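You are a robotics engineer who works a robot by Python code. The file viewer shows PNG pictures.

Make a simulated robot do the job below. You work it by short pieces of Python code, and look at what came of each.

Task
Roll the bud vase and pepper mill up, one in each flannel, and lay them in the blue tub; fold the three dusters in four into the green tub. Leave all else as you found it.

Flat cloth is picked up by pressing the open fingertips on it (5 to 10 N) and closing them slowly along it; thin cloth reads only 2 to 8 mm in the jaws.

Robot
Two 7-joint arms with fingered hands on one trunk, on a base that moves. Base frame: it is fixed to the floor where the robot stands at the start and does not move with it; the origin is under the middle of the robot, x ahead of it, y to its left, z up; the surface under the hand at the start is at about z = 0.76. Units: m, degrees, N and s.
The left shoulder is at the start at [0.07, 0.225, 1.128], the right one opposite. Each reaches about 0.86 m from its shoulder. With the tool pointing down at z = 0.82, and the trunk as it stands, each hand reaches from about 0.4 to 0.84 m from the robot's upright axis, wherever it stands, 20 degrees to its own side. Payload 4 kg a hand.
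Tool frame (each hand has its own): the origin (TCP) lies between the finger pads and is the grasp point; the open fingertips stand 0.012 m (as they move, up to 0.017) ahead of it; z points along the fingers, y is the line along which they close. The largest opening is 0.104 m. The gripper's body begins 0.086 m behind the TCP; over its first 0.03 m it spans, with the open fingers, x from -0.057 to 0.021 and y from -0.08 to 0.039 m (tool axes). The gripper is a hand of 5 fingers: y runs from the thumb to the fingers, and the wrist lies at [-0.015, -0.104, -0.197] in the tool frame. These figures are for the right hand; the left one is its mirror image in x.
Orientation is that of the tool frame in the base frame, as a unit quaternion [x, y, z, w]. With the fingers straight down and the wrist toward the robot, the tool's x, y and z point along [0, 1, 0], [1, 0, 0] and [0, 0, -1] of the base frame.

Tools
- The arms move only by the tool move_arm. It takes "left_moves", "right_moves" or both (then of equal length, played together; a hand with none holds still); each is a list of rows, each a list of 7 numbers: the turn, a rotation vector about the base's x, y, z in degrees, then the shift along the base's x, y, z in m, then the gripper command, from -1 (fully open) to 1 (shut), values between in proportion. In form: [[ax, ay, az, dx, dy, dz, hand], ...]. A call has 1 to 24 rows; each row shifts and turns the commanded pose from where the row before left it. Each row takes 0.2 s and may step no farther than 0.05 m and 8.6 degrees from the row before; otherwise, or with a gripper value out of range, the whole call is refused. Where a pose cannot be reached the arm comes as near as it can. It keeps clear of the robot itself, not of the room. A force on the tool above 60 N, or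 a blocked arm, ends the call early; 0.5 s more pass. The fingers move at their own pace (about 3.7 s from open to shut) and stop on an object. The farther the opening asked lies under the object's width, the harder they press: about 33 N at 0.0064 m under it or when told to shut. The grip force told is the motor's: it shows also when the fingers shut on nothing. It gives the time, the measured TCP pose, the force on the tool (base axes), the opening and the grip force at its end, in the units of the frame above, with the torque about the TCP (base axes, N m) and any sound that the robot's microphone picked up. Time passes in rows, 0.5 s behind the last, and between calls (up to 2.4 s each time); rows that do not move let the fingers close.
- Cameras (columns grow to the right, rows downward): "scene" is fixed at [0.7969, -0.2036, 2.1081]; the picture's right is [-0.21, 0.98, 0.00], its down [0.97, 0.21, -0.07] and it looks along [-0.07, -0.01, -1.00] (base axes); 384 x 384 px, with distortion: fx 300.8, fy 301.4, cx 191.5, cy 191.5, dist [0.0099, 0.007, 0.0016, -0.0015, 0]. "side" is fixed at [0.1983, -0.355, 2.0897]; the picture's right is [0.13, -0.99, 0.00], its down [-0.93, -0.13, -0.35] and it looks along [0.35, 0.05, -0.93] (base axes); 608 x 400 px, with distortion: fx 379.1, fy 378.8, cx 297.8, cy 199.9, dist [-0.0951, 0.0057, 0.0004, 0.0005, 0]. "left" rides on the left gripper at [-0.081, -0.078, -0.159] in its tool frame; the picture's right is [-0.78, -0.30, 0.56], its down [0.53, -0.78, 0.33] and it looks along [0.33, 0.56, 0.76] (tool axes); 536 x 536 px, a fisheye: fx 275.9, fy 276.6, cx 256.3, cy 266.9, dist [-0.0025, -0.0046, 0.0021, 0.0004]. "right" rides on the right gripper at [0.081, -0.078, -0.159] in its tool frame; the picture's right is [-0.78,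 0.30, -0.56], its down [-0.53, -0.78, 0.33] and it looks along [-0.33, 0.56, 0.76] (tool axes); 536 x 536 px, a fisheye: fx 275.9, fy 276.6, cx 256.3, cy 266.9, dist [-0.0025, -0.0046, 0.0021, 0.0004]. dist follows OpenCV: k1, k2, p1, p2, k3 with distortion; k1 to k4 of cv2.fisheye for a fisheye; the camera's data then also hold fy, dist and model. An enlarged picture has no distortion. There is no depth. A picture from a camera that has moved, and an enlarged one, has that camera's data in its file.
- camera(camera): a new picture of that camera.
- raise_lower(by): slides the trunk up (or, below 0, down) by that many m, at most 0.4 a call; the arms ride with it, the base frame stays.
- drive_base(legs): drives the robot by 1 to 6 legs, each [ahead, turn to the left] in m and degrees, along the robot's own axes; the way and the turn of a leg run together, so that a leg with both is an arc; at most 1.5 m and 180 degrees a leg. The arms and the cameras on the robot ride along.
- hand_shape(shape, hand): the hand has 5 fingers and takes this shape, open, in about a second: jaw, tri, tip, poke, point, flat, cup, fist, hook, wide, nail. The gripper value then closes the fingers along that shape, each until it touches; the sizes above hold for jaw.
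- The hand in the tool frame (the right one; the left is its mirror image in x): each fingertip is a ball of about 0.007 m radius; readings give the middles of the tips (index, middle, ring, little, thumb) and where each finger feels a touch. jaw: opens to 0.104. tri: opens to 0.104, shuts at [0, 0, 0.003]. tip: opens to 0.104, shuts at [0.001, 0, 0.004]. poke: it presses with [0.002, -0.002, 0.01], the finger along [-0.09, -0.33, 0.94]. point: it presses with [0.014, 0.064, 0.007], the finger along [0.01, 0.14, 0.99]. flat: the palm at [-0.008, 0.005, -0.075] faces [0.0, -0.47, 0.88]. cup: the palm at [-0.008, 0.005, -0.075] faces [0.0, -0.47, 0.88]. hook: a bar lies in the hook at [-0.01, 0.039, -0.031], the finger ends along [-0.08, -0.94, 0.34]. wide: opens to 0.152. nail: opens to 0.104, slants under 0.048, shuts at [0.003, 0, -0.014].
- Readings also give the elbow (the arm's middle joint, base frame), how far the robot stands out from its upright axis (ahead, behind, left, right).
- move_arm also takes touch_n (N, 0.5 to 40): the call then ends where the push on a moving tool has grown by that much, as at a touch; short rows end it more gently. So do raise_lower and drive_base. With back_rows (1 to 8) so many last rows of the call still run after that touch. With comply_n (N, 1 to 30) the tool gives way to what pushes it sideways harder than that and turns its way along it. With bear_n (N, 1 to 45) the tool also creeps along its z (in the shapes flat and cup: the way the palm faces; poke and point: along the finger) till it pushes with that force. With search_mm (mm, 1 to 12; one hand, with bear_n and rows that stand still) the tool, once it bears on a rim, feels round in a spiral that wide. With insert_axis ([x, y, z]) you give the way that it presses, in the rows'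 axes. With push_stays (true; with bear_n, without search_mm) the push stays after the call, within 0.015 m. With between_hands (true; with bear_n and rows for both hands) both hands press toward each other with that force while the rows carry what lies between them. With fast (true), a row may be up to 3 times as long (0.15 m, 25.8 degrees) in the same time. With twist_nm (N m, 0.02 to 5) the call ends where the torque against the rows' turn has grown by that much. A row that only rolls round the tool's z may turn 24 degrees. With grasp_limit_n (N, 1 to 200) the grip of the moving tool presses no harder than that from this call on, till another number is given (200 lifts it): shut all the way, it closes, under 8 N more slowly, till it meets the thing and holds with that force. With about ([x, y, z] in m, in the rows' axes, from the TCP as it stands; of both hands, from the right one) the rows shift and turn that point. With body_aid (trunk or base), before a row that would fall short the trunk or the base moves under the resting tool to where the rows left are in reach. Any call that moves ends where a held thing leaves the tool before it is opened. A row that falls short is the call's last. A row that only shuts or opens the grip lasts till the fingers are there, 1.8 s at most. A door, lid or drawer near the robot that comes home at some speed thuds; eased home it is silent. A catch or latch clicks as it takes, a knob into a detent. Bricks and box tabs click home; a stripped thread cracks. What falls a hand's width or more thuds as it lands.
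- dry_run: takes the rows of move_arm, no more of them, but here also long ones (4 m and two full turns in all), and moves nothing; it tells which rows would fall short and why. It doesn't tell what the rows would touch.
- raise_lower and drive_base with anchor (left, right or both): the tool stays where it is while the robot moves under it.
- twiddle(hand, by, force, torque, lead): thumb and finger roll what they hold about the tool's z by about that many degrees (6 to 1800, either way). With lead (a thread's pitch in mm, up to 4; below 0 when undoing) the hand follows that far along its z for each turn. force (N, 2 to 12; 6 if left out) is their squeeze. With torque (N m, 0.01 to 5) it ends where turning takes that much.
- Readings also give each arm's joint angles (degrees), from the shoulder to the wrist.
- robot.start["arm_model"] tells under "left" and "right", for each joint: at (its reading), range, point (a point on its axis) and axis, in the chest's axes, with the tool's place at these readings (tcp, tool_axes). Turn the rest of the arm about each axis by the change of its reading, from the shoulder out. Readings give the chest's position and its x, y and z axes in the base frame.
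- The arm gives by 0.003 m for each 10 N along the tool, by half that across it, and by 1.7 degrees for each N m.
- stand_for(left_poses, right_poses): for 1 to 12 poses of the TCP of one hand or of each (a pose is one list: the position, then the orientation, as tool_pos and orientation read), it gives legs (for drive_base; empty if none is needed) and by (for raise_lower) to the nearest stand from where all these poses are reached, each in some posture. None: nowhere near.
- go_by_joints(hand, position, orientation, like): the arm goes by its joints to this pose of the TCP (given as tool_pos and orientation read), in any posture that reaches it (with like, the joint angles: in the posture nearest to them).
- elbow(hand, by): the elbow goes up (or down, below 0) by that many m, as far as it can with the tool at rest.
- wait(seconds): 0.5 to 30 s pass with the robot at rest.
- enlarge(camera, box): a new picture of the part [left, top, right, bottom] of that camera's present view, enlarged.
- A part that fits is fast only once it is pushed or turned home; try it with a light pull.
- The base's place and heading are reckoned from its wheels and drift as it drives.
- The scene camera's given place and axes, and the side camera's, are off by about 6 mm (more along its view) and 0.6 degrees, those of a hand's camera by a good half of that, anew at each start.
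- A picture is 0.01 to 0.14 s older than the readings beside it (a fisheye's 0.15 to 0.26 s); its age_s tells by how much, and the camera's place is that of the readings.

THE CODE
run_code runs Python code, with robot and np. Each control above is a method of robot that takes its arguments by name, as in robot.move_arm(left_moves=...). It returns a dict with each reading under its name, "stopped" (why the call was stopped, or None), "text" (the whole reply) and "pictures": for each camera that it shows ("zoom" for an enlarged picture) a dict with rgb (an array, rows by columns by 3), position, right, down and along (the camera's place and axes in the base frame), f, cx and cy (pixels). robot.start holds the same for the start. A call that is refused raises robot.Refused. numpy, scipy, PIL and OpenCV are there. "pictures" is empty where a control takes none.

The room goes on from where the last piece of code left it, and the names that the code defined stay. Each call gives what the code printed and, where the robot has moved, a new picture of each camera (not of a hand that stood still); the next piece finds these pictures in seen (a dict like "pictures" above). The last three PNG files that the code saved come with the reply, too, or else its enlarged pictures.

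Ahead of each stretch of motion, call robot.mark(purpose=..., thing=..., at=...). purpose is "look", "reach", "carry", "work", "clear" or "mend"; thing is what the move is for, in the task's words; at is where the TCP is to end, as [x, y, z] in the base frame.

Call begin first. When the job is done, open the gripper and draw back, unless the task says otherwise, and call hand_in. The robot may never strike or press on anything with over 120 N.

Request:
begin()

```text
The code runs in /workdir/runs/start0.
time_s: 0.0
left_tool_pos: [0.5106, 0.1907, 0.9592]
left_orientation: [0.706, 0.708, -0.001, -0.001]
left_force: [0.0, 0.0, 0.0]
left_ft_torque: [0.0, 0.0, 0.0]
left_finger_gap: 0.1036
left_gripper_force: 0.1
left_shape: jaw
left_fingertips: [[-0.0061, 0.0575, 0.0024], [0.0111, 0.059, 0.004], [0.0285, 0.0599, -0.0003], [0.0427, 0.057, -0.0184], [0.0, -0.0595, 0.0022]]
left_joint angles: [71.3, 52.1, -62.2, 123.6, 53.4, -91.2, 62.9]
left_elbow: [0.278, 0.474, 1.068]
right_tool_pos: [0.3936, -0.5956, 0.9598]
right_orientation: [0.707, 0.707, 0.0, 0.0]
right_force: [0.0, 0.0, 0.0]
right_ft_torque: [0.0, 0.0, 0.0]
right_finger_gap: 0.1036
right_gripper_force: 0.2
right_shape: jaw
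right_fingertips: [[0.0058, 0.0581, 0.0034], [-0.0113, 0.0593, 0.0046], [-0.0281, 0.0588, 0.0006], [-0.0426, 0.0569, -0.0181], [0.0, -0.0587, 0.0017]]
right_joint angles: [-6.1, 57.8, 49.2, 99.5, 67.6, -95.0, -15.0]
right_elbow: [0.066, -0.512, 0.965]
trunk travel left (down, up): [-0.623, 0.317]
robot x, y, heading: [0.0011, -0.0022, -0.1]
stands out: [0.59, 0.27, 0.55, 0.66]
chest position: [0.0002, -0.0002, 1.1284]
chest axes: [[1.0, 0.0, -0.0001], [0.0, 1.0, 0.0001], [0.0001, -0.0001, 1.0]]
at 0 s; pictures: scene, right, left, side
```

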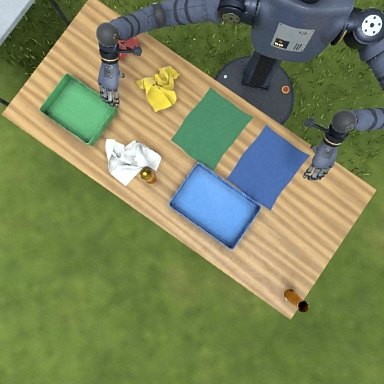

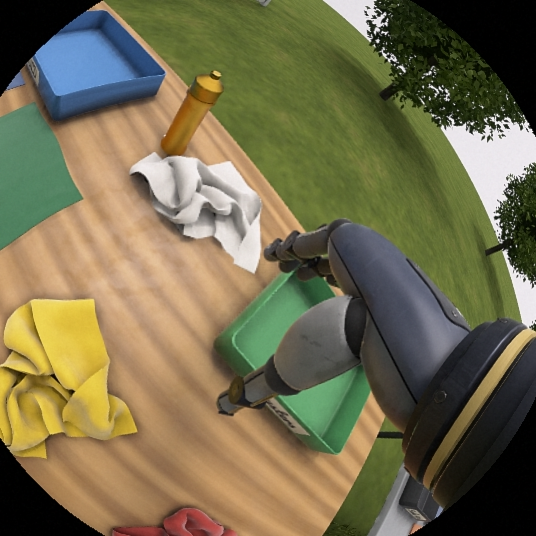

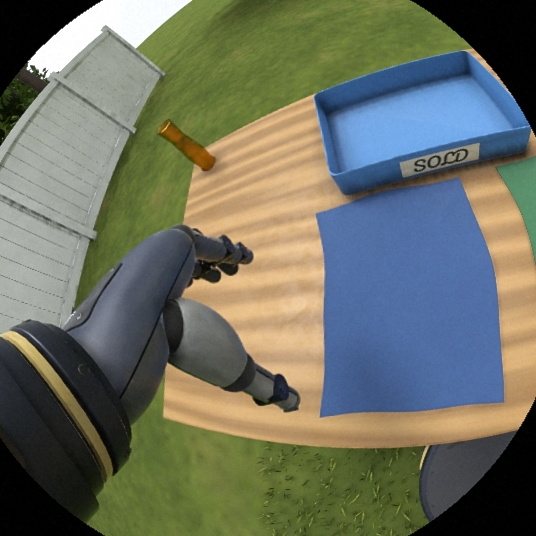

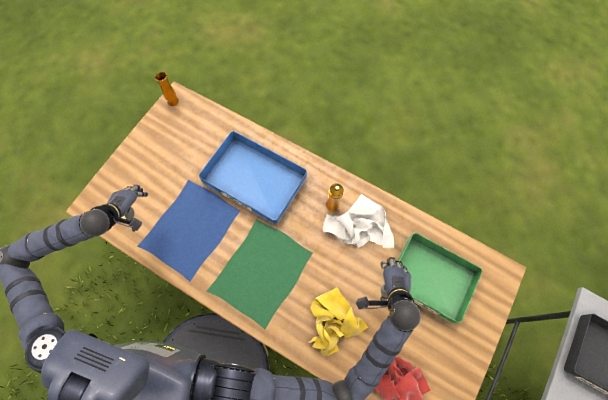

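```python
import numpy as np, cv2
from PIL import Image
print(robot.start.keys())
print(robot.start['text'])
for k,v in robot.start['pictures'].items():
    print(k,{a:(b if a!='rgb' else b.shape) for a,b in v.items()})
print(robot.start['arm_model'])
r=robot.enlarge(camera='side',box=[60,60,330,340])
print(r['text']); print({a:(b if a!='rgb' else b.shape) for a,b in r['pictures']['zoom'].items()})
r=robot.enlarge(camera='side',box=[280,150,540,400])
r=robot.enlarge(camera='scene',box=[0,0,220,220])
```

```text
dict_keys(['stopped', 'text', 'time_s', 'left_tool_pos', 'left_orientation', 'left_force', 'left_ft_torque', 'left_finger_gap', 'left_gripper_force', 'left_shape', 'left_fingertips', 'left_joint angles', 'left_elbow', 'right_tool_pos', 'right_orientation', 'right_force', 'right_ft_torque', 'right_finger_gap', 'right_gripper_force', 'right_shape', 'right_fingertips', 'right_joint angles', 'right_elbow', 'trunk travel left (down, up)', 'robot x, y, heading', 'stands out', 'chest position', 'chest axes', 'pictures', 'arm_model'])
time_s: 0.0
left_tool_pos: [0.5106, 0.1907, 0.9592]
left_orientation: [0.706, 0.708, -0.001, -0.001]
left_force: [0.0, 0.0, 0.0]
left_ft_torque: [0.0, 0.0, 0.0]
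left_finger_gap: 0.1036
left_gripper_force: 0.1
left_shape: jaw
left_fingertips: [[-0.0061, 0.0575, 0.0024], [0.0111, 0.059, 0.004], [0.0285, 0.0599, -0.0003], [0.0427, 0.057, -0.0184], [0.0, -0.0595, 0.0022]]
left_joint angles: [71.3, 52.1, -62.2, 123.6, 53.4, -91.2, 62.9]
left_elbow: [0.278, 0.474, 1.068]
right_tool_pos: [0.3936, -0.5956, 0.9598]
right_orientation: [0.707, 0.707, 0.0, 0.0]
right_force: [0.0, 0.0, 0.0]
right_ft_torque: [0.0, 0.0, 0.0]
right_finger_gap: 0.1036
right_gripper_force: 0.2
right_shape: jaw
right_fingertips: [[0.0058, 0.0581, 0.0034], [-0.0113, 0.0593, 0.0046], [-0.0281, 0.0588, 0.0006], [-0.0426, 0.0569, -0.0181], [0.0, -0.0587, 0.0017]]
right_joint angles: [-6.1, 57.8, 49.2, 99.5, 67.6, -95.0, -15.0]
right_elbow: [0.066, -0.512, 0.965]
trunk travel left (down, up): [-0.623, 0.317]
robot x, y, heading: [0.0011, -0.0022, -0.1]
stands out: [0.59, 0.27, 0.55, 0.66]
chest position: [0.0002, -0.0002, 1.1284]
chest axes: [[1.0, 0.0, -0.0001], [0.0, 1.0, 0.0001], [0.0001, -0.0001, 1.0]]
scene {'position': array([ 0.7969, -0.2036,  2.1081]), 'right': array([-0.2117,  0.9773,  0.    ]), 'down': array([ 0.975 ,  0.2111, -0.0697]), 'along': array([-0.0681, -0.0147, -0.9976]), 'f': 300.8, 'cx': 191.5, 'cy': 191.5, 'fy': 301.4, 'dist': array([ 0.0099,  0.007 ,  0.0016, -0.0015,  0.    ]), 'model': 'radial', 'age_s': 0.092, 'rgb': (384, 384, 3)}
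right {'position': array([ 0.3157, -0.5138,  1.1185]), 'right': array([ 0.2954, -0.7772,  0.5556]), 'down': array([-0.7774, -0.5336, -0.3331]), 'along': array([ 0.5554, -0.3335, -0.7618]), 'f': 275.9, 'cx': 256.3, 'cy': 266.9, 'fy': 276.6, 'dist': array([-0.0025, -0.0046,  0.0021,  0.0004]), 'model': 'fisheye', 'age_s': 0.221, 'rgb': (536, 536, 3)}
left {'position': array([0.4322, 0.1095, 1.1177]), 'right': array([-0.2968, -0.7762, -0.5562]), 'down': array([-0.7776,  0.5346, -0.331 ]), 'along': array([ 0.5543,  0.3344, -0.7622]), 'f': 275.9, 'cx': 256.3, 'cy': 266.9, 'fy': 276.6, 'dist': array([-0.0025, -0.0046,  0.0021,  0.0004]), 'model': 'fisheye', 'age_s': 0.233, 'rgb': (536, 536, 3)}
side {'position': array([ 0.1983, -0.355 ,  2.0897]), 'right': array([ 0.1342, -0.991 ,  0.    ]), 'down': array([-0.9264, -0.1255, -0.355 ]), 'along': array([ 0.3518,  0.0476, -0.9349]), 'f': 379.1, 'cx': 297.8, 'cy': 199.9, 'fy': 378.8, 'dist': array([-0.0951,  0.0057,  0.0004,  0.0005,  0.    ]), 'model': 'radial', 'age_s': 0.082, 'rgb': (400, 608, 3)}
{'left': {'at': [71.27, 52.08, -62.23, 123.6, 53.42, -91.16, 62.91], 'range': [[-66.0, 170.0], [-23.0, 147.0], [-147.0, 147.0], [2.0, 144.0], [-164.0, 164.0], [-115.0, 115.0], [-172.0, 172.0]], 'point': [[0.0698, 0.1551, 0.0001], [0.0698, 0.2251, 0.0001], [0.1275, 0.3032, -0.0195], [0.2781, 0.4746, -0.0607], [0.3318, 0.3934, -0.0328], [0.4062, 0.2059, 0.0284], [0.4393, 0.206, -0.0156]], 'axis': [[0.0, -1.0, 0.0001], [0.321, 0.0001, 0.9471], [-0.582, -0.7889, 0.1973], [0.0641, -0.2864, -0.956], [-0.353, 0.8895, -0.2902], [-0.7114, -0.4567, -0.5343], [-0.6005, -0.0002, 0.7996]], 'slides': [False, False, False, False, False, False, False], 'tcp': [0.5104, 0.1909, -0.1691], 'tool_axes': [[-0.0013, 1.0, -0.0008], [1.0, 0.0013, -0.0017], [-0.0017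, -0.0008, -1.0]]}, 'right': {'at': [-6.09, 57.8, 49.24, 99.49, 67.59, -94.95, -15.02], 'range': [[-66.0, 170.0], [-23.0, 147.0], [-147.0, 147.0], [2.0, 144.0], [-164.0, 164.0], [-115.0, 115.0], [-172.0, 172.0]], 'point': [[0.0698, -0.1549, 0.0001], [0.0698, -0.2249, 0.0001], [0.0643, -0.3087, -0.0523], [0.0656, -0.5122, -0.1634], [0.1379, -0.5559, -0.1077], [0.289, -0.6104, 0.0289], [0.3221, -0.6104, -0.015]], 'axis': [[0.0, -1.0, 0.0001], [-0.9944, 0.0, 0.106], [-0.0565, -0.8463, -0.5297], [-0.6947, -0.3478, 0.6297], [0.7166, -0.2585, 0.6478], [-0.2071, -0.9658, -0.1564], [0.6017, 0.0003, -0.7988]], 'slides': [False, False, False, False, False, False, False], 'tcp': [0.3934, -0.5953, -0.1684], 'tool_axes': [[0.0, 1.0, 0.0004], [1.0, 0.0, -0.0002], [-0.0002, 0.0004, -1.0]]}}
1.34 times; it has an f, cx and cy of its own
{'position': array([ 0.1983, -0.355 ,  2.0897]), 'right': array([ 0.1342, -0.991 ,  0.    ]), 'down': array([-0.9264, -0.1255, -0.355 ]), 'along': array([ 0.3518,  0.0476, -0.9349]), 'f': 507.0, 'cx': 450.5, 'cy': 198.4, 'age_s': 0.082, 'rgb': (397, 608, 3)}
at 0 s; pictures: 002_zoom.png, 003_zoom.png, 004_zoom.png
```

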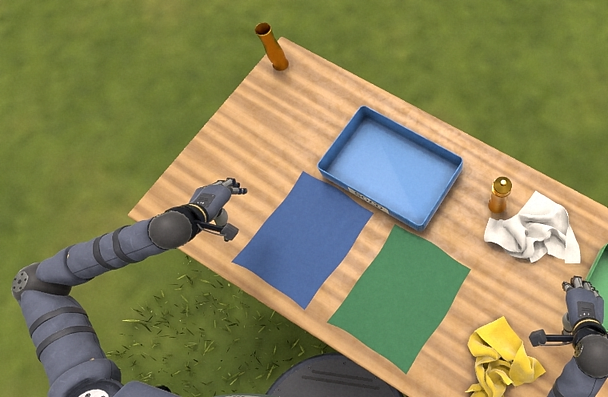

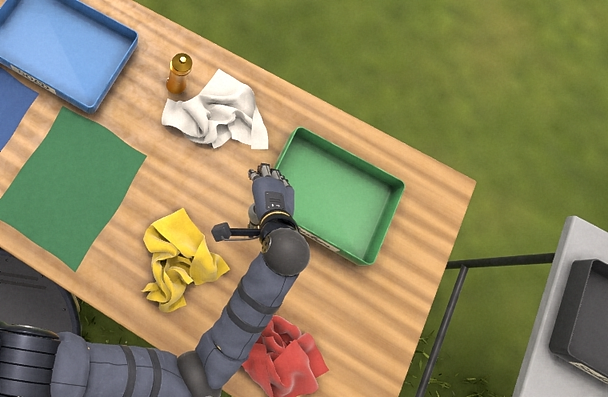

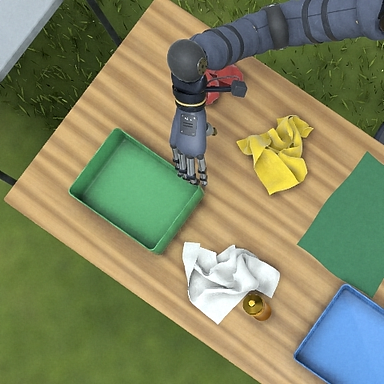

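```python
import numpy as np, cv2, os
from scipy.spatial.transform import Rotation as Rot
from PIL import Image, ImageDraw
np.set_printoptions(precision=4,suppress=True)
def proj(pic,P):
    P=np.asarray(P,float); d=P-pic['position']
    x=d@pic['right']; y=d@pic['down']; z=d@pic['along']
    model=pic.get('model'); fy=pic.get('fy',pic['f'])
    if model=='fisheye':
        r=np.hypot(x,y); th=np.arctan2(r,z); k=pic['dist']
        thd=th*(1+k[0]*th**2+k[1]*th**4+k[2]*th**6+k[3]*th**8)
        s=thd/np.maximum(r,1e-9); u=x*s; v=y*s
    else:
        u=x/z; v=y/z
        if model=='radial':
            k1,k2,p1,p2,k3=pic['dist']; r2=u*u+v*v; g=1+k1*r2+k2*r2*r2+k3*r2**3
            u,v=u*g+2*p1*u*v+p2*(r2+2*u*u), v*g+p1*(r2+2*v*v)+2*p2*u*v
    return np.stack([pic['f']*u+pic['cx'],fy*v+pic['cy']],-1)
def ray(pic,uv):
    uv=np.asarray(uv,float); fy=pic.get('fy',pic['f']); model=pic.get('model')
    u=(uv[...,0]-pic['cx'])/pic['f']; v=(uv[...,1]-pic['cy'])/fy
    if model=='fisheye':
        thd=np.hypot(u,v); th=thd.copy(); k=pic['dist']
        for i in range(20): th=thd/(1+k[0]*th**2+k[1]*th**4+k[2]*th**6+k[3]*th**8)
        s=np.sin(th)/np.maximum(thd,1e-9); x,y,z=u*s,v*s,np.cos(th)
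    else:
        x,y=u.copy(),v.copy()
        if model=='radial':
            k1,k2,p1,p2,k3=pic['dist']
            for i in range(20):
                r2=x*x+y*y; g=1+k1*r2+k2*r2*r2+k3*r2**3
                x,y=(u-2*p1*x*y-p2*(r2+2*x*x))/g,(v-p1*(r2+2*y*y)-2*p2*x*y)/g
        z=np.ones_like(x)
    d=x[...,None]*pic['right']+y[...,None]*pic['down']+z[...,None]*pic['along']
    return d/np.linalg.norm(d,axis=-1,keepdims=True)
def hit(pic,uv,z=0.76):
    d=ray(pic,np.atleast_2d(uv)); t=(z-pic['position'][2])/d[:,2]
    P=pic['position']+t[:,None]*d
    return P[0] if np.ndim(uv)==1 else P
def tri(*pairs):
    A=np.zeros((3,3)); b=np.zeros(3)
    L=[]
    for pic,uv in pairs:
        d=ray(pic,np.atleast_2d(uv))[0]; M=np.eye(3)-np.outer(d,d); A+=M; b+=M@pic['position']; L.append((M,pic['position']))
    P=np.linalg.solve(A,b)
    return P,[float(np.linalg.norm(M@(P-o))) for M,o in L]
S0=robot.start['pictures']
print(hit(S0['side'],[[175,81],[526,269],[67,212]]))
print(hit(S0['scene'],[[292,319],[3,114],[376,190]]))
for a,b in zip([[175,81],[526,269],[67,212]],[[292,319],[3,114],[376,190]]): print(tri((S0['side'],a),(S0['scene'],b)))
```

```text
[[ 1.177   0.3181  0.76  ]
 [ 0.5435 -1.1466  0.76  ]
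 [ 0.5302  0.5872  0.76  ]]
[[ 1.1537  0.3213  0.76  ]
 [ 0.5407 -1.1342  0.76  ]
 [ 0.5223  0.5838  0.76  ]]
(array([1.1416, 0.2983, 0.808 ]), [0.004159439222016907, 0.004159439222016739])
(array([ 0.5414, -1.1396,  0.7615]), [0.005365479206650816, 0.005365479206651056])
(array([0.5258, 0.5739, 0.7778]), [0.0005270479813699648, 0.000527047981370124])
at 0 s; pictures: none, as the robot has not moved
```

```python
TH=np.radians(-22.8)
U=np.array([np.cos(TH),np.sin(TH),0]); V=np.array([-np.sin(TH),np.cos(TH),0]); Z=np.array([0,0,1.])
RT=np.stack([U,V,Z],1)
def B(u,v=None,z=None):
    p=np.array(u,float) if v is None else np.array([u,v,z],float)
    return p@RT.T
def T(P): return np.asarray(P,float)@RT
ZT=0.76
def ortho(pics,u0,u1,v0,v1,res=0.001,z=None,grid=0.05,name=None):
    z=ZT if z is None else z
    us=np.arange(u1,u0,-res); vs=np.arange(v1,v0,-res)
    uu,vv=np.meshgrid(us,vs,indexing='ij'); P=B(np.stack([uu,vv,np.full_like(uu,z)],-1))
    out=np.zeros(uu.shape+(3,),np.uint8)
    if isinstance(pics,dict): pics=[pics]
    for pic in pics:
        uv=proj(pic,P).astype(np.float32); h,w=pic['rgb'].shape[:2]
        im=cv2.remap(np.ascontiguousarray(pic['rgb']),uv[...,0],uv[...,1],cv2.INTER_CUBIC)
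        m=(uv[...,0]>=0)&(uv[...,0]<=w-1)&(uv[...,1]>=0)&(uv[...,1]<=h-1)
        out[m]=im[m]
    raw=out.copy()
    if name:
        I=Image.fromarray(out); D=ImageDraw.Draw(I,'RGBA')
        if grid:
            for u in np.arange(np.ceil(u0/grid)*grid,u1,grid):
                y=(u1-u)/res; D.line([(0,y),(len(vs),y)],fill=(255,255,255,70)); D.text((1,y-10),'%.2f'%u,fill=(0,0,0,255))
            for v in np.arange(np.ceil(v0/grid)*grid,v1,grid):
                x=(v1-v)/res; D.line([(x,0),(x,len(us))],fill=(255,255,255,70)); D.text((x+1,1),'%.2f'%v,fill=(0,0,0,255))
        I.save(name)
    return raw
def zoom(cam,u0,u1,v0,v1,z=0.76):
    pic=S0[cam]
    c=proj(pic,B(np.array([[u,v,z] for u in (u0,u1) for v in (v0,v1)])))
    h,w=pic['rgb'].shape[:2]
    box=[max(0,int(c[:,0].min())),max(0,int(c[:,1].min())),min(w,int(c[:,0].max())+1),min(h,int(c[:,1].max())+1)]
    return robot.enlarge(camera=cam,box=box)['pictures']['zoom']
def top(cam,u0,u1,v0,v1,res=0.001,name='top.png',tile=0.3,z=None,grid=0.05):
    nu=max(1,int(round((u1-u0)/tile))); nv=max(1,int(round((v1-v0)/tile)))
    pics=[]
    for i in range(nu):
        for j in range(nv):
            a=u0+(u1-u0)*i/nu; b=u0+(u1-u0)*(i+1)/nu; c=v0+(v1-v0)*j/nv; d=v0+(v1-v0)*(j+1)/nv
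            try: pics.append(zoom(cam,a-.01,b+.01,c-.01,d+.01,ZT if z is None else z))
            except robot.Refused as e: print(e)
    return ortho(pics,u0,u1,v0,v1,res,z,grid,name),pics
_,ps1=top('side',0.2,1.0,-0.9,0.8,0.00125,'top_side.png',tile=0.4)
_,ps2=top('scene',0.2,1.0,-0.9,0.8,0.00125,'top_scene.png',tile=0.4)
```

```text
at 0 s; pictures: top_side.png, top_scene.png
```

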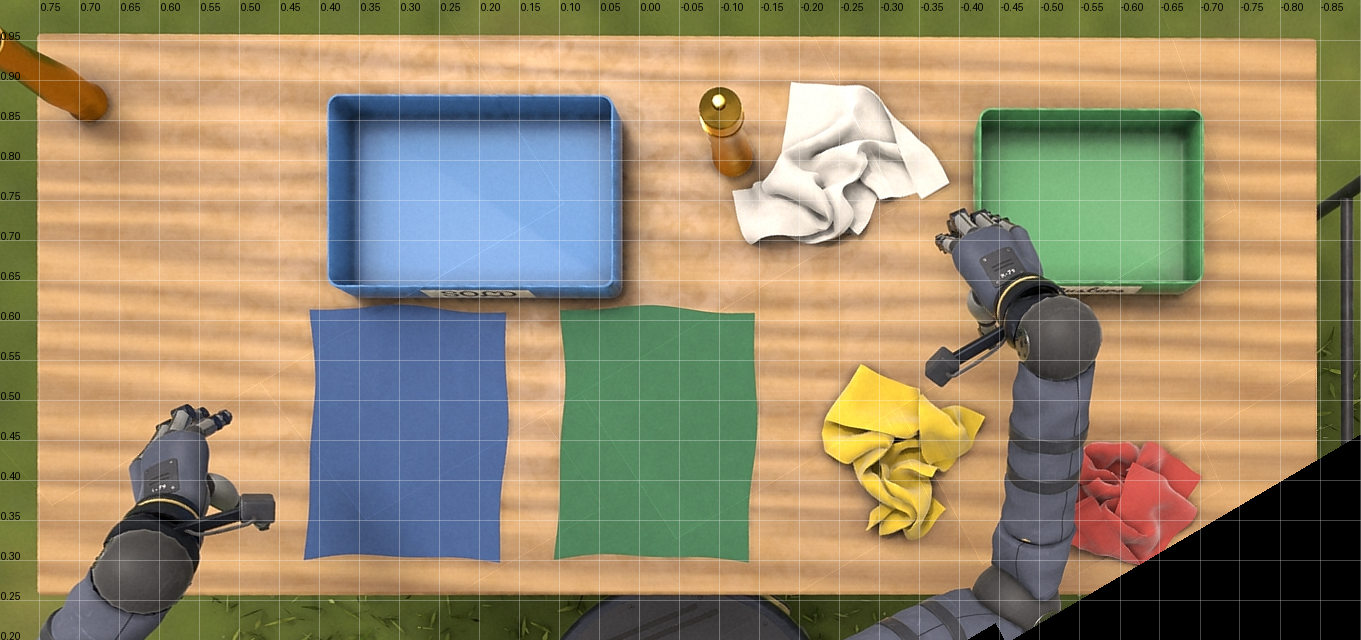

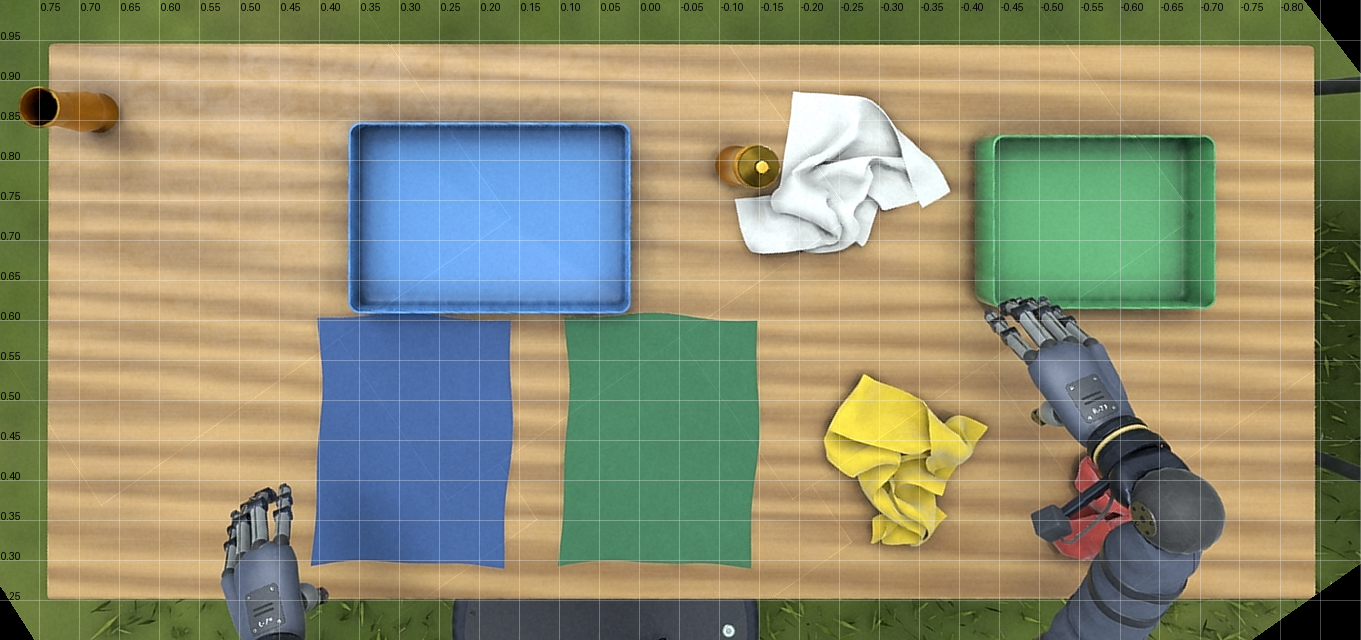

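```python
def sheet(ims,name,h=None):
    h=h or max(i.shape[0] for i in ims)
    ims=[cv2.resize(np.ascontiguousarray(i),(int(i.shape[1]*h/i.shape[0]),h),interpolation=cv2.INTER_CUBIC) if i.shape[0]!=h else i for i in ims]
    Image.fromarray(np.hstack(ims)).save(name)
def Zm(cam,box): return robot.enlarge(camera=cam,box=[int(b) for b in box])['pictures']['zoom']
zv1=Zm('side',[140,62,200,116]); zv2=Zm('scene',[265,270,329,334]); zv3=Zm('left',[140,100,230,190])
zm1=Zm('side',[305,172,365,226]); zm2=Zm('scene',[115,143,179,207]); zm3=Zm('right',[140,60,245,165])
sheet([zv1['rgb'],zv2['rgb'],zv3['rgb']],'a.png'); sheet([zm1['rgb'],zm2['rgb'],zm3['rgb']],'b.png')
for z in (zv1,zv2,zv3,zm1,zm2,zm3): print(z['rgb'].shape,z['f'],z['cx'],z['cy'],z['along'])
z=Zm('right',[190,250,400,470]); z2=Zm('left',[300,40,536,220]); sheet([z['rgb'],z2['rgb']],'c.png')
```

```text
(397, 608, 3) 2617.1 1208.1 983.7 [ 0.3518  0.0476 -0.9349]
(384, 384, 3) 1807.0 -440.5 -467.5 [-0.0681 -0.0147 -0.9976]
(536, 536, 3) 1168.3 629.2 870.6 [ 0.5543  0.3344 -0.7622]
(397, 608, 3) 2777.4 30.6 205.0 [ 0.3518  0.0476 -0.9349]
(384, 384, 3) 1807.0 458.8 290.8 [-0.0681 -0.0147 -0.9976]
(536, 536, 3) 852.6 530.1 865.5 [ 0.5554 -0.3335 -0.7618]
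at 0 s; pictures: a.png, b.png, c.png
```

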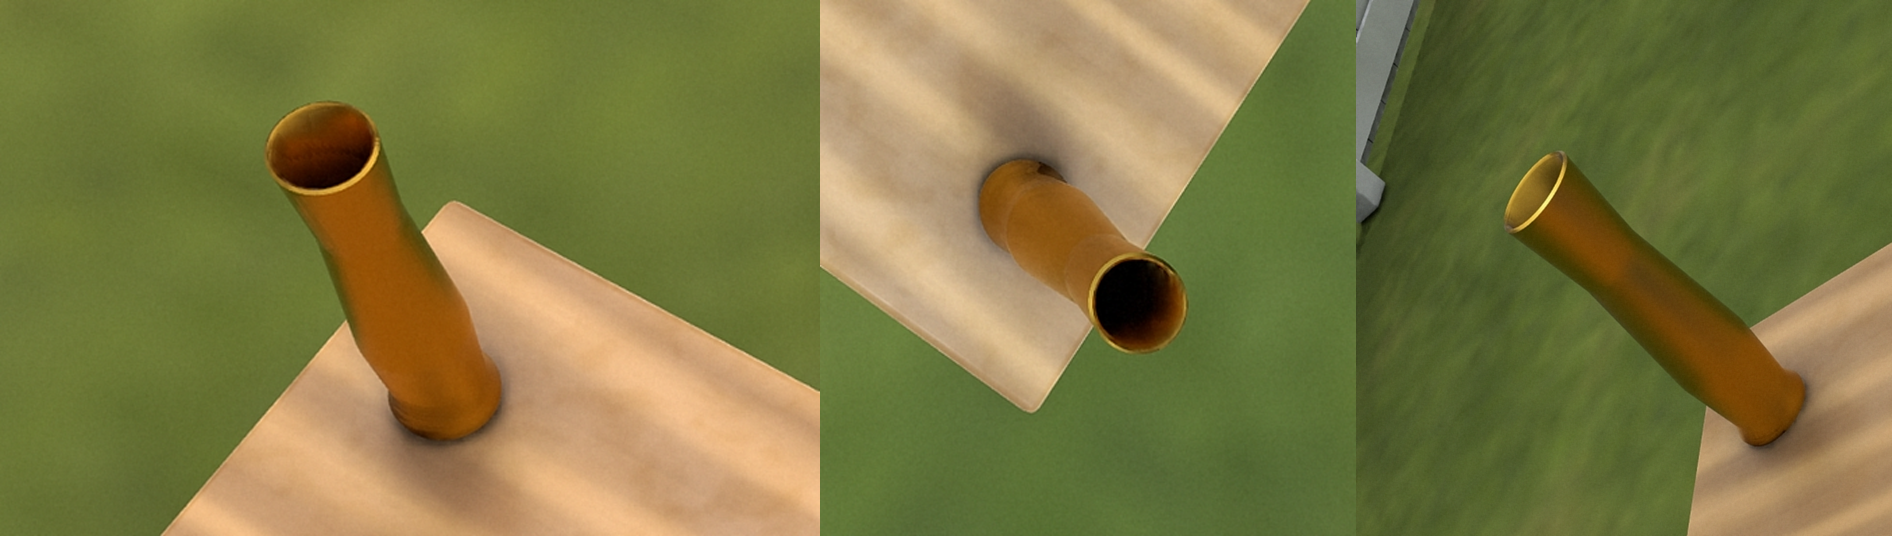

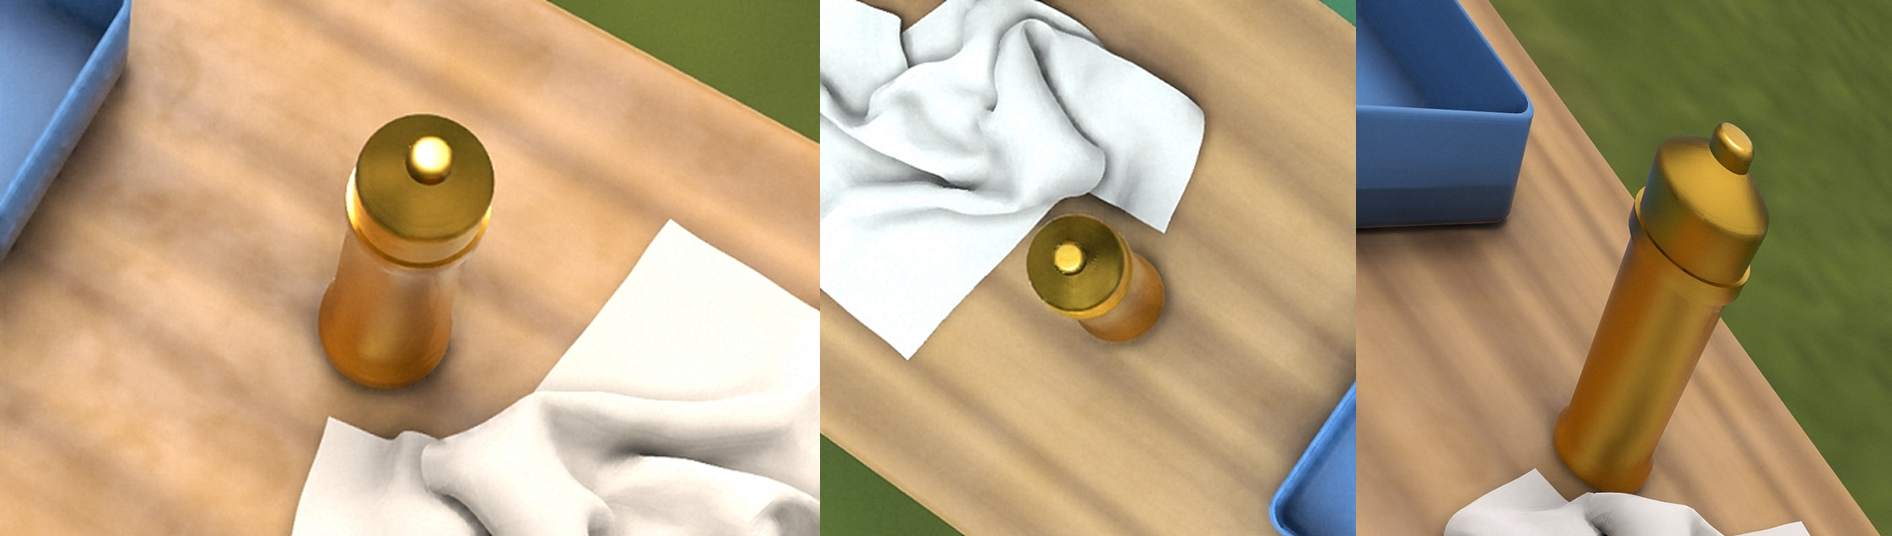

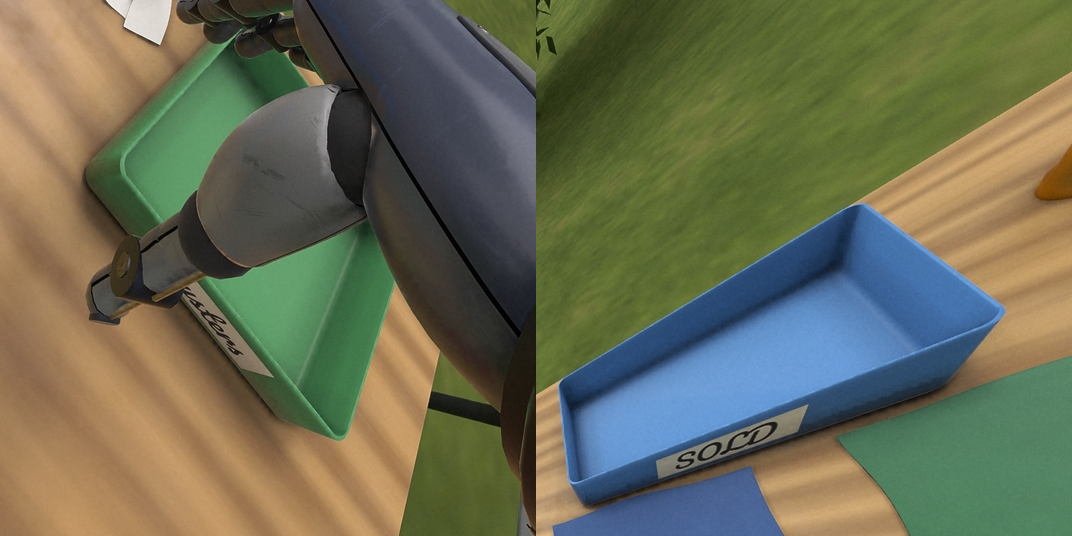

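```python
_=ortho(S0['left'],0.2,1.0,-0.2,0.8,0.00125,name='a.png')
_=ortho(S0['right'],0.2,1.0,-0.9,0.3,0.00125,name='b.png')
def sh(pic,x,y,off,H=536):
    s=pic['rgb'].shape[0]/H
    return [(x-off+.5)*s-.5,(y+.5)*s-.5]
P,e=tri((zv1,sh(zv1,322,147,0)),(zv2,sh(zv2,1138,303,820)),(zv3,sh(zv3,1535,192,1356))); print('vase top',T(P),e)
P,e=tri((zm1,sh(zm1,431,155,0)),(zm2,sh(zm2,1067,258,820)),(zm3,sh(zm3,1733,137,1356))); print('mill top',T(P),e)
print('vase base',T(hit(zv1,sh(zv1,444,393,0))),T(hit(zv2,sh(zv2,1025,205,820))))
print('mill base',T(hit(zm1,sh(zm1,385,326,0))),T(hit(zm2,sh(zm2,1119,295,820))))
```

```text
vase top [0.8649 0.6801 0.9233] [0.009697417046586955, 0.006038374084613592, 0.005091849648465073]
mill top [ 0.8009 -0.1206  0.9322] [0.0035463381617690695, 0.006623586163148492, 0.007692740182150457]
vase base [0.8713 0.691  0.76  ] [0.8586 0.6765 0.76  ]
mill base [ 0.8042 -0.1159  0.76  ] [ 0.7927 -0.1175  0.76  ]
at 0 s; pictures: a.png, b.png
```

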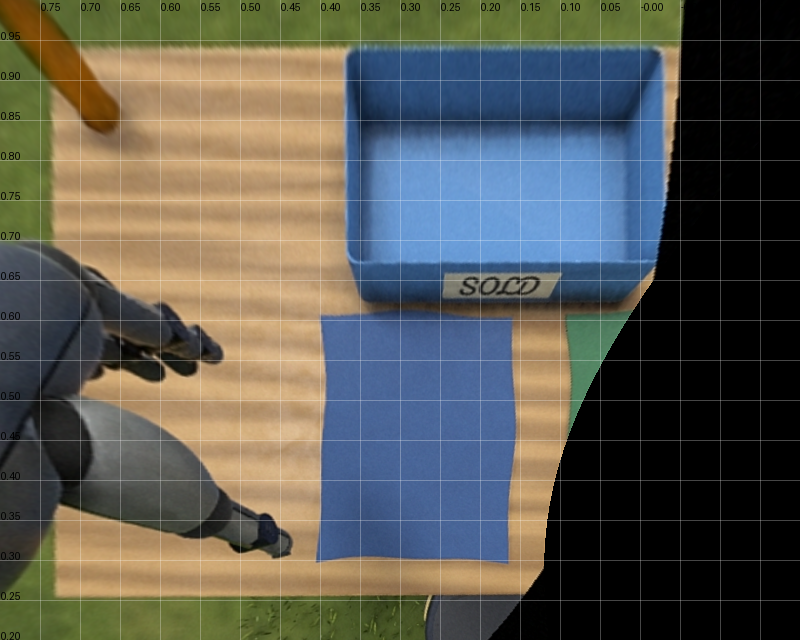

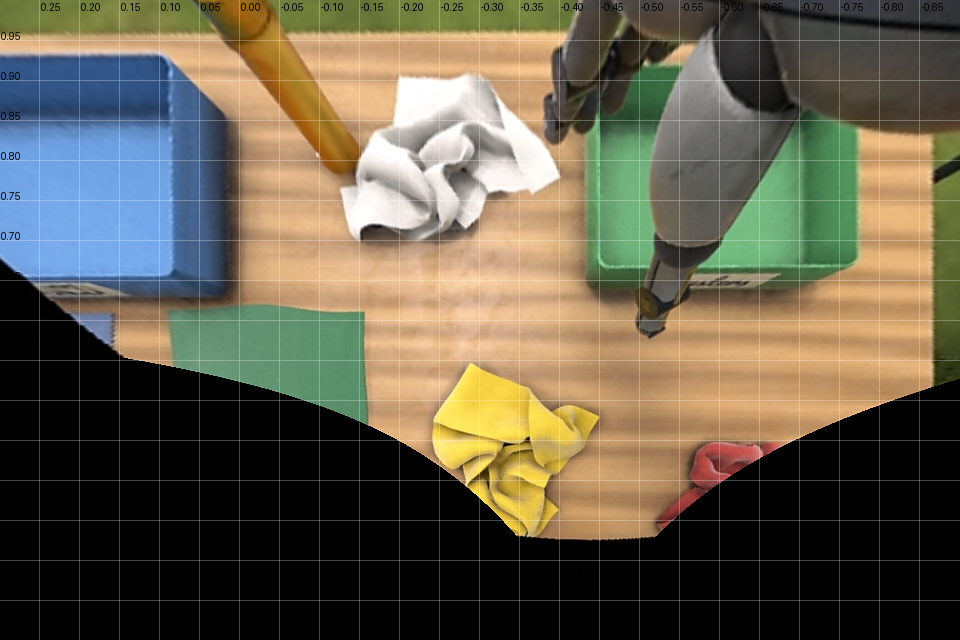

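```python
from scipy.optimize import least_squares
obs={'side':dict(bFL=(310,310),bFR=(506,312),bNL=(304,559),bNR=(500,562),gFL=(560,310),gFR=(755,313),gNL=(554,559),gNR=(749,562),yT=(861,364),yR=(985,417),wT=(791,82),wR=(949,182),wL=(733,190),tFL=(38,34),tNL=(37,594),tFR=(1317,39)),
'scene':dict(bFL=(317,318),bFR=(510,321),bNL=(311,566),bNR=(504,569),gFL=(564,318),gFR=(757,321),gNL=(558,566),gNR=(751,569),yT=(863,374),yR=(988,427),wT=(793,91),wR=(950,191),wL=(735,199),tFL=(49,43),tNL=(47,598),tFR=(1314,46)),
'left':dict(bFL=(320,316),bFR=(512,319),bNL=(316,561),bNR=(508,563),gFL=(565,315),tNL=(55,597)),
'right':dict(gFL=(168,310),gFR=(364,312),bFR=(115,314),yT=(470,363),yR=(599,417),wT=(398,77),wR=(559,178),wL=(341,187))}
v1s={'side':.8,'scene':.8,'left':.8,'right':.3}
rays=[]
for c,o in obs.items():
    for n,(x,y) in o.items():
        P=B(1.0-y*.00125,v1s[c]-x*.00125,.76); d=P-S0[c]['position']; rays.append((c,n,d/np.linalg.norm(d)))
for n,l in {'vase':[('side',zv1,sh(zv1,322,147,0)),('scene',zv2,sh(zv2,1138,303,820)),('left',zv3,sh(zv3,1535,192,1356))],'mill':[('side',zm1,sh(zm1,431,155,0)),('scene',zm2,sh(zm2,1067,258,820)),('right',zm3,sh(zm3,1733,137,1356))]}.items():
    for c,p,uv in l: rays.append((c,n,ray(p,np.array([uv]))[0]))
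names=sorted({n for _,n,_ in rays}); cams=['side','scene','left','right']
def init(n):
    c,_,d=[r for r in rays if r[1]==n][0]; z=.93 if n in('vase','mill') else .76
    return S0[c]['position']+d*(z-S0[c]['position'][2])/d[2]
def res(x,zfix=None):
    C=x[:24].reshape(4,6); zt=x[24]; Ps=x[25:].reshape(-1,3); r=[]
    for c,n,d in rays:
        k=cams.index(c); o=S0[c]['position']+C[k,:3]; dd=Rot.from_rotvec(C[k,3:]).apply(d); w=Ps[names.index(n)]-o
        r+=list((w-dd*(w@dd))/0.0012)
    for k,c in enumerate(cams):
        s=1 if k<2 else .55
        r+=list(C[k,:3]/(np.array([.004,.004,.008])*s))+list(C[k,3:]/np.radians(.4*s))
    for i,n in enumerate(names):
        if n[0] in 'bg': r.append((Ps[i,2]-zt-.002)/.0005)
        elif n[0]=='t': r.append((Ps[i,2]-zt)/.001)
        elif n[0] in 'yw': r.append((Ps[i,2]-zt-.003)/.004)
    r.append((zt-(zfix or .76))/(.0005 if zfix else .01))
    return np.array(r)
x0=np.r_[np.zeros(24),.76,np.concatenate([init(n) for n in names])]
s=least_squares(res,x0); print(s.cost,s.x[24]); C=s.x[:24].reshape(4,6)
for k,c in enumerate(cams): print(c,C[k,:3],np.degrees(C[k,3:]))
for n,P in zip(names,s.x[25:].reshape(-1,3)): print(n,T(P))
```

```text
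11.402051477165758 0.7565428839524754
side [-0.0019 -0.     -0.0012] [-0.4783  0.0983  0.2446]
scene [ 0.0002 -0.0018  0.0085] [-0.273  -0.2901  0.3437]
left [ 0.0001 -0.001   0.0033] [-0.1551 -0.0534 -0.0874]
right [ 0.0004  0.0016 -0.0049] [ 0.1289 -0.0042 -0.0293]
bFL [0.6093 0.3995 0.7586]
bFR [0.607  0.1562 0.7584]
bNL [0.2989 0.4049 0.7586]
bNR [0.2961 0.1621 0.7586]
gFL [0.6111 0.0888 0.7586]
gFR [ 0.6087 -0.1543  0.7585]
gNL [0.3    0.0946 0.7586]
gNR [ 0.2974 -0.1482  0.7585]
mill [ 0.8047 -0.125   0.9269]
tFL [0.9525 0.74   0.7563]
tFR [ 0.959  -0.8586  0.7563]
tNL [0.2545 0.7367 0.7565]
vase [0.8659 0.6762 0.9221]
wL [ 0.7623 -0.1262  0.7593]
wR [ 0.7737 -0.3962  0.7593]
wT [ 0.898  -0.1978  0.7597]
yR [ 0.4788 -0.4431  0.7639]
yT [ 0.5444 -0.2868  0.7629]
at 0 s; pictures: none, as the robot has not moved
```

```python
CORR={c:(C[k,:3].copy(),Rot.from_rotvec(C[k,3:])) for k,c in enumerate(cams)}
ZT=0.7575
def fix(pic,cam):
    p=dict(pic)
    if cam in('side','scene'):
        dp,R=CORR[cam]; p['position']=pic['position']+dp
        for k in('right','down','along'): p[k]=R.apply(pic[k])
    return p
def Zm(cam,box): return fix(robot.enlarge(camera=cam,box=[int(b) for b in box])['pictures']['zoom'],cam)
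AM=robot.start['arm_model']
def rodr(a,t):
    K=np.array([[0,-a[2],a[1]],[a[2],0,-a[0]],[-a[1],a[0],0]]); return np.eye(3)+np.sin(t)*K+(1-np.cos(t))*K@K
MOD={}
for h in('left','right'):
    m=AM[h]; ax=np.array(m['axis']); ax/=np.linalg.norm(ax,axis=1,keepdims=True)
    MOD[h]=dict(at=np.array(m['at']),rng=np.array(m['range']),pt=np.array(m['point']),ax=ax,tcp=np.array(m['tcp']),R=Rot.from_matrix(np.array(m['tool_axes']).T).as_matrix())
def fk(h,q):
    m=MOD[h]; R=np.eye(3); t=np.zeros(3); pts=[];axs=[]
    for i in range(7):
        p=R@m['pt'][i]+t; a=R@m['ax'][i]; pts.append(p); axs.append(a)
        Ri=rodr(a,np.radians(q[i]-m['at'][i])); R=Ri@R; t=Ri@(t-p)+p
    return R@m['tcp']+t,R@m['R'],np.array(pts),np.array(axs)
def ik(h,p,R,q0,it=60,margin=3):
    m=MOD[h]; q=np.array(q0,float); lo=m['rng'][:,0]+margin; hi=m['rng'][:,1]-margin; mid=(lo+hi)/2; w=(hi-lo)/2
    for k in range(it):
        pp,RR,pts,axs=fk(h,q); e=np.r_[p-pp,0.3*Rot.from_matrix(R@RR.T).as_rotvec()]
        J=np.vstack([np.cross(axs,pp-pts).T,0.3*axs.T])
        Ji=J.T@np.linalg.inv(J@J.T+1e-4*np.eye(6))
        g=-0.15*((q-mid)/w)**5 if k<it-12 else np.zeros(7)
        dq=Ji@e+(np.eye(7)-Ji@J)@g
        n=np.abs(dq).max()
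        if n>.3: dq*=.3/n
        q=np.clip(q+np.degrees(dq),lo,hi)
    pp,RR,pts,axs=fk(h,q); e=np.linalg.norm(p-pp)+0.3*np.linalg.norm(Rot.from_matrix(R@RR.T).as_rotvec())
    return q,e,pts
RD=np.array([[0,1,0],[1,0,0],[0,0,-1.]]).T  # tool down, in the table's (or chest's) axes
def ori(yaw=0,pitch=0,roll=0):
    # pitch>0: fingers (tool z) lean toward tool y (ahead); roll about the horizontal ahead axis; yaw to the left
    return Rot.from_euler('ZYX',[yaw,-pitch,roll],degrees=True).as_matrix()@RD
def tochest(p,R,stand):
    ru,rv,hd,zc=stand; Rz=Rot.from_euler('z',hd,degrees=True).as_matrix()
    return Rz.T@(np.array(p)-[ru,rv,zc]),Rz.T@R
def test(h,p,R,stand,q0=None,show=True):
    pc,Rc=tochest(p,R,stand); best=None
    for q in ([q0] if q0 is not None else [MOD[h]['at'],[20,30,0,90,0,0,0],[0,50,0,100,80,-60,0],[0,50,0,100,-80,-60,0]]):
        r=ik(h,pc,Rc,q)
        m=MOD[h]['rng']; mar=np.minimum(r[0]-m[:,0],m[:,1]-r[0]).min()
        sc=r[1]*1e4-min(mar,20)
        if best is None or sc<best[0]-1: best=(sc,)+r+(mar,)
    _,q,e,pts,mar=best
    if show: print(h,np.round(p,3),'err %.3f mar %.0f'%(e,mar),np.round(q),'elbow',np.round(pts[3]+[0,0,stand[3]],2),'wrist',np.round(pts[5]+[0,0,stand[3]],2))
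    return q,e,mar
for h in('left','right'):
    p,R,pts,axs=fk(h,MOD[h]['at']); print(np.linalg.norm(pts[3]-pts[1]),np.linalg.norm(pts[5]-pts[3]),np.linalg.norm(p-pts[5]))
print(ori(0,0,-90),ori(0,28,0))
def side_ori(h,yaw):  # tool z horizontal at yaw, index finger on top
    z=np.array([np.cos(np.radians(yaw)),np.sin(np.radians(yaw)),0]); x=np.array([0,0,-1. if h=='left' else 1.]); return np.stack([x,np.cross(z,x),z],1)
for st in [(0,0.3,0,1.128),(0,0.3,-20,1.05),(0.0,0.25,-20,1.05),(0.05,0.3,0,1.05),(0.05,0.35,0,1.05)]:
    print(st)
    for yw in(-30,-10,10): test('left',[.866,.676,.85],side_ori('left',yw),st)
```

```text
0.33065961350004636 0.3107219174760609 0.22380547357024133
0.3305921656663993 0.31069291913398994 0.22372898784019923
[[ 0.  1.  0.]
 [ 0.  0. -1.]
 [-1.  0. -0.]] [[ 0.      0.8829  0.4695]
 [ 1.      0.      0.    ]
 [ 0.      0.4695 -0.8829]]
(0, 0.3, 0, 1.128)
left [0.866 0.676 0.85 ] err 0.036 mar 17 [ 61.  22. -64.  19.  70.  21.  88.] elbow [0.35 0.33 0.98] wrist [0.63 0.38 0.86]
left [0.866 0.676 0.85 ] err 0.028 mar 19 [ 54.  12. -19.  21.  79.  27.  37.] elbow [0.34 0.29 0.95] wrist [0.64 0.32 0.85]
left [0.866 0.676 0.85 ] err 0.050 mar 4 [62. -0. 46.  6. 23. 45. 32.] elbow [0.37 0.24 0.99] wrist [0.65 0.25 0.85]
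(0, 0.3, -20, 1.05)
left [0.866 0.676 0.85 ] err 0.000 mar 55 [ 26.  40.   7.  58.   4.  -4. 117.] elbow [0.2  0.44 0.83] wrist [0.47 0.58 0.83]
left [0.866 0.676 0.85 ] err 0.000 mar 35 [ 37.  12.  40.  63. -44. -10. 119.] elbow [0.28 0.31 0.81] wrist [0.51 0.51 0.83]
left [0.866 0.676 0.85 ] err 0.000 mar 25 [53.  2. 59. 53. 44. 22.  4.] elbow [0.34 0.25 0.86] wrist [0.57 0.46 0.84]
(0.0, 0.25, -20, 1.05)
left [0.866 0.676 0.85 ] err 0.000 mar 48 [ 28.  52. -10.  50.  67.   6.  73.] elbow [0.18 0.48 0.88] wrist [0.46 0.63 0.84]
left [0.866 0.676 0.85 ] err 0.000 mar 43 [ 36.  20.  38.  58. -36.  -9. 117.] elbow [0.26 0.35 0.81] wrist [0.49 0.56 0.83]
left [0.866 0.676 0.85 ] err 0.000 mar 30 [53.  7. 62. 50. 42. 18.  7.] elbow [0.34 0.28 0.86] wrist [0.55 0.51 0.84]
(0.05, 0.3, 0, 1.05)
left [0.866 0.676 0.85 ] err 0.000 mar 44 [40. 21. -8. 54. 13. -5. 98.] elbow [0.28 0.34 0.83] wrist [0.59 0.38 0.83]
left [0.866 0.676 0.85 ] err 0.000 mar 22 [  72.   36.  -99.   57.  -21.  -54. -150.] elbow [0.34 0.4  0.96] wrist [0.6  0.31 0.83]
left [0.866 0.676 0.85 ] err 0.000 mar 13 [ 52. -10.  33.  44.  56.  33.   3.] elbow [0.34 0.18 0.86] wrist [0.64 0.24 0.84]
(0.05, 0.35, 0, 1.05)
left [0.866 0.676 0.85 ] err 0.000 mar 36 [ 38.  13.  -1.  59.   1.  -8. 100.] elbow [0.28 0.3  0.81] wrist [0.59 0.33 0.83]
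left [0.866 0.676 0.85 ] err 0.000 mar 21 [  74.   31. -102.   59.  -17.  -60. -151.] elbow [0.35 0.38 0.96] wrist [0.6  0.26 0.83]
left [0.866 0.676 0.85 ] err 0.000 mar 12 [  70.   17.  -93.   43.  -12.  -75. -160.] elbow [0.37 0.3  0.94] wrist [0.64 0.19 0.83]
at 0 s; pictures: none, as the robot has not moved
```

```python
z1=Zm('scene',[200,0,340,140]); z2=Zm('side',[30,270,290,400]); z3=Zm('left',[250,380,470,536])
sheet([z1['rgb'],z2['rgb'],z3['rgb']],'a.png')
for z in (0.3,0.76,1.0,1.128,1.2): print(z,proj(z1,np.array([[0,0,z],[.15,0,z]]))*536/384)
A=(0.07,0.08,-20,1.128)
for yw in(-5,5,15,25): test('left',[.866,.676,.855],side_ori('left',yw),A)
for yw in(5,15,25,35): test('right',[.805,-.125,.862],side_ori('right',yw),A)
Bs=(-0.08,0.135,0,1.128)
for h,p,R in [('left',[.425,.27,.785],ori(0)),('right',[.425,-.01,.785],ori(0)),('left',[.315,.36,.77],ori(-45)),('right',[.315,.2,.77],ori(45)),('left',[.315,.05,.77],ori(-45)),('right',[.315,-.11,.77],ori(45)),('left',[.36,.31,.79],ori(-25,28)),('left',[.53,.31,.79],ori(-25,28)),('left',[.78,.2,.79],ori(0,0)),('left',[.78,.2,.79],ori(0,25)),('right',[.68,.2,.79],ori(0,0)),('right',[.68,.2,.79],ori(0,25))]:
    test(h,p,R,Bs)
```

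```text
0.3 [[205.5981 352.1461]
 [186.4807 441.2529]]
0.76 [[281.5528 202.7286]
 [256.6398 320.2383]]
1.0 [[345.0373  77.8424]
 [315.461  218.7801]]
1.128 [[390.9363 -12.4499]
 [358.0914 145.2486]]
1.2 [[422.1176 -73.7895]
 [387.1016  95.21  ]]
left [0.866 0.676 0.855] err 0.000 mar 33 [24. 43. 23. 35. 49. 12. 66.] elbow [0.18 0.45 0.92] wrist [0.38 0.68 0.84]
left [0.866 0.676 0.855] err 0.000 mar 36 [32. 32. 46. 38. 44. 12. 43.] elbow [0.23 0.41 0.9 ] wrist [0.41 0.65 0.84]
left [0.866 0.676 0.855] err 0.000 mar 32 [39. 28. 54. 34. 43. 21. 31.] elbow [0.26 0.39 0.92] wrist [0.44 0.63 0.84]
left [0.866 0.676 0.855] err 0.000 mar 19 [47. 30. 54. 21. 41. 37. 29.] elbow [0.28 0.4  0.95] wrist [0.48 0.62 0.84]
right [ 0.805 -0.125  0.862] err 0.000 mar 8 [  51.  -12.  -66.   36.  -56.  -59. -164.] elbow [ 0.32 -0.14  0.93] wrist [0.54 0.07 0.85]
right [ 0.805 -0.125  0.862] err 0.000 mar 8 [ 38. -15. -29.  46.  91.  34.   7.] elbow [ 0.28 -0.13  0.89] wrist [0.54 0.03 0.85]
right [ 0.805 -0.125  0.862] err 0.003 mar 3 [ 33. -20.  -8.  51.  64.  11.  14.] elbow [ 0.26 -0.11  0.88] wrist [ 0.55 -0.01  0.85]
right [ 0.805 -0.125  0.862] err 0.000 mar 10 [ 35. -13. -15.  51.  34.   2.  55.] elbow [ 0.27 -0.15  0.88] wrist [ 0.56 -0.04  0.85]
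left [0.425 0.27  0.785] err 0.000 mar 27 [ 55.  43. -77. 117.  27. -79.  74.] elbow [0.28 0.44 0.99] wrist [0.4  0.15 0.98]
right [ 0.425 -0.01   0.785] err 0.000 mar 27 [ 27.  32. -42. 117.  16. -88.  48.] elbow [ 0.22 -0.39  0.88] wrist [ 0.4  -0.16  0.98]
left [0.315 0.36  0.77 ] err 0.000 mar 16 [ 40.  75. -69. 128.  55. -39.  13.] elbow [0.14 0.54 1.05] wrist [0.33 0.31 0.97]
right [0.315 0.2   0.77 ] err 0.000 mar 27 [ 31.  15. -62. 117.  20. -81.  27.] elbow [ 0.24 -0.3   0.86] wrist [ 0.33 -0.02  0.97]
left [0.315 0.05  0.77 ] err 0.000 mar 30 [ 53.  18. -85. 114.  28. -72.  50.] elbow [0.33 0.31 0.94] wrist [ 0.33 -0.    0.97]
right [ 0.315 -0.11   0.77 ] err 0.000 mar 18 [ -7.  50.  -6. 126.  58. -66. -14.] elbow [ 0.06 -0.48  0.91] wrist [ 0.33 -0.33  0.97]
left [0.36 0.31 0.79] err 0.000 mar 13 [ 22.  68. -64. 131. -20. -37.  80.] elbow [0.13 0.52 1.  ] wrist [0.28 0.27 0.92]
left [0.53 0.31 0.79] err 0.000 mar 43 [ 42.  52. -65. 101.  12. -26.  53.] elbow [0.22 0.47 0.97] wrist [0.45 0.27 0.92]
left [0.78 0.2  0.79] err 0.080 mar 3 [ 75. -11.  -7.   5.  -7. -42.  18.] elbow [0.39 0.16 1.07] wrist [0.68 0.1  1.  ]
left [0.78 0.2  0.79] err 0.024 mar 7 [ 67. -16.  46.  12. -80. -15.  33.] elbow [0.37 0.15 1.02] wrist [0.66 0.09 0.92]
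right [0.68 0.2  0.79] err 0.037 mar 9 [ 70. -14. -60.  22.  25. -54.  44.] elbow [ 0.37 -0.13  1.03] wrist [0.63 0.03 0.98]
right [0.68 0.2  0.79] err 0.000 mar 13 [ 59. -10. -63.  40. -10. -47.  70.] elbow [ 0.35 -0.15  0.97] wrist [0.58 0.05 0.92]
at 0 s; pictures: a.png
```

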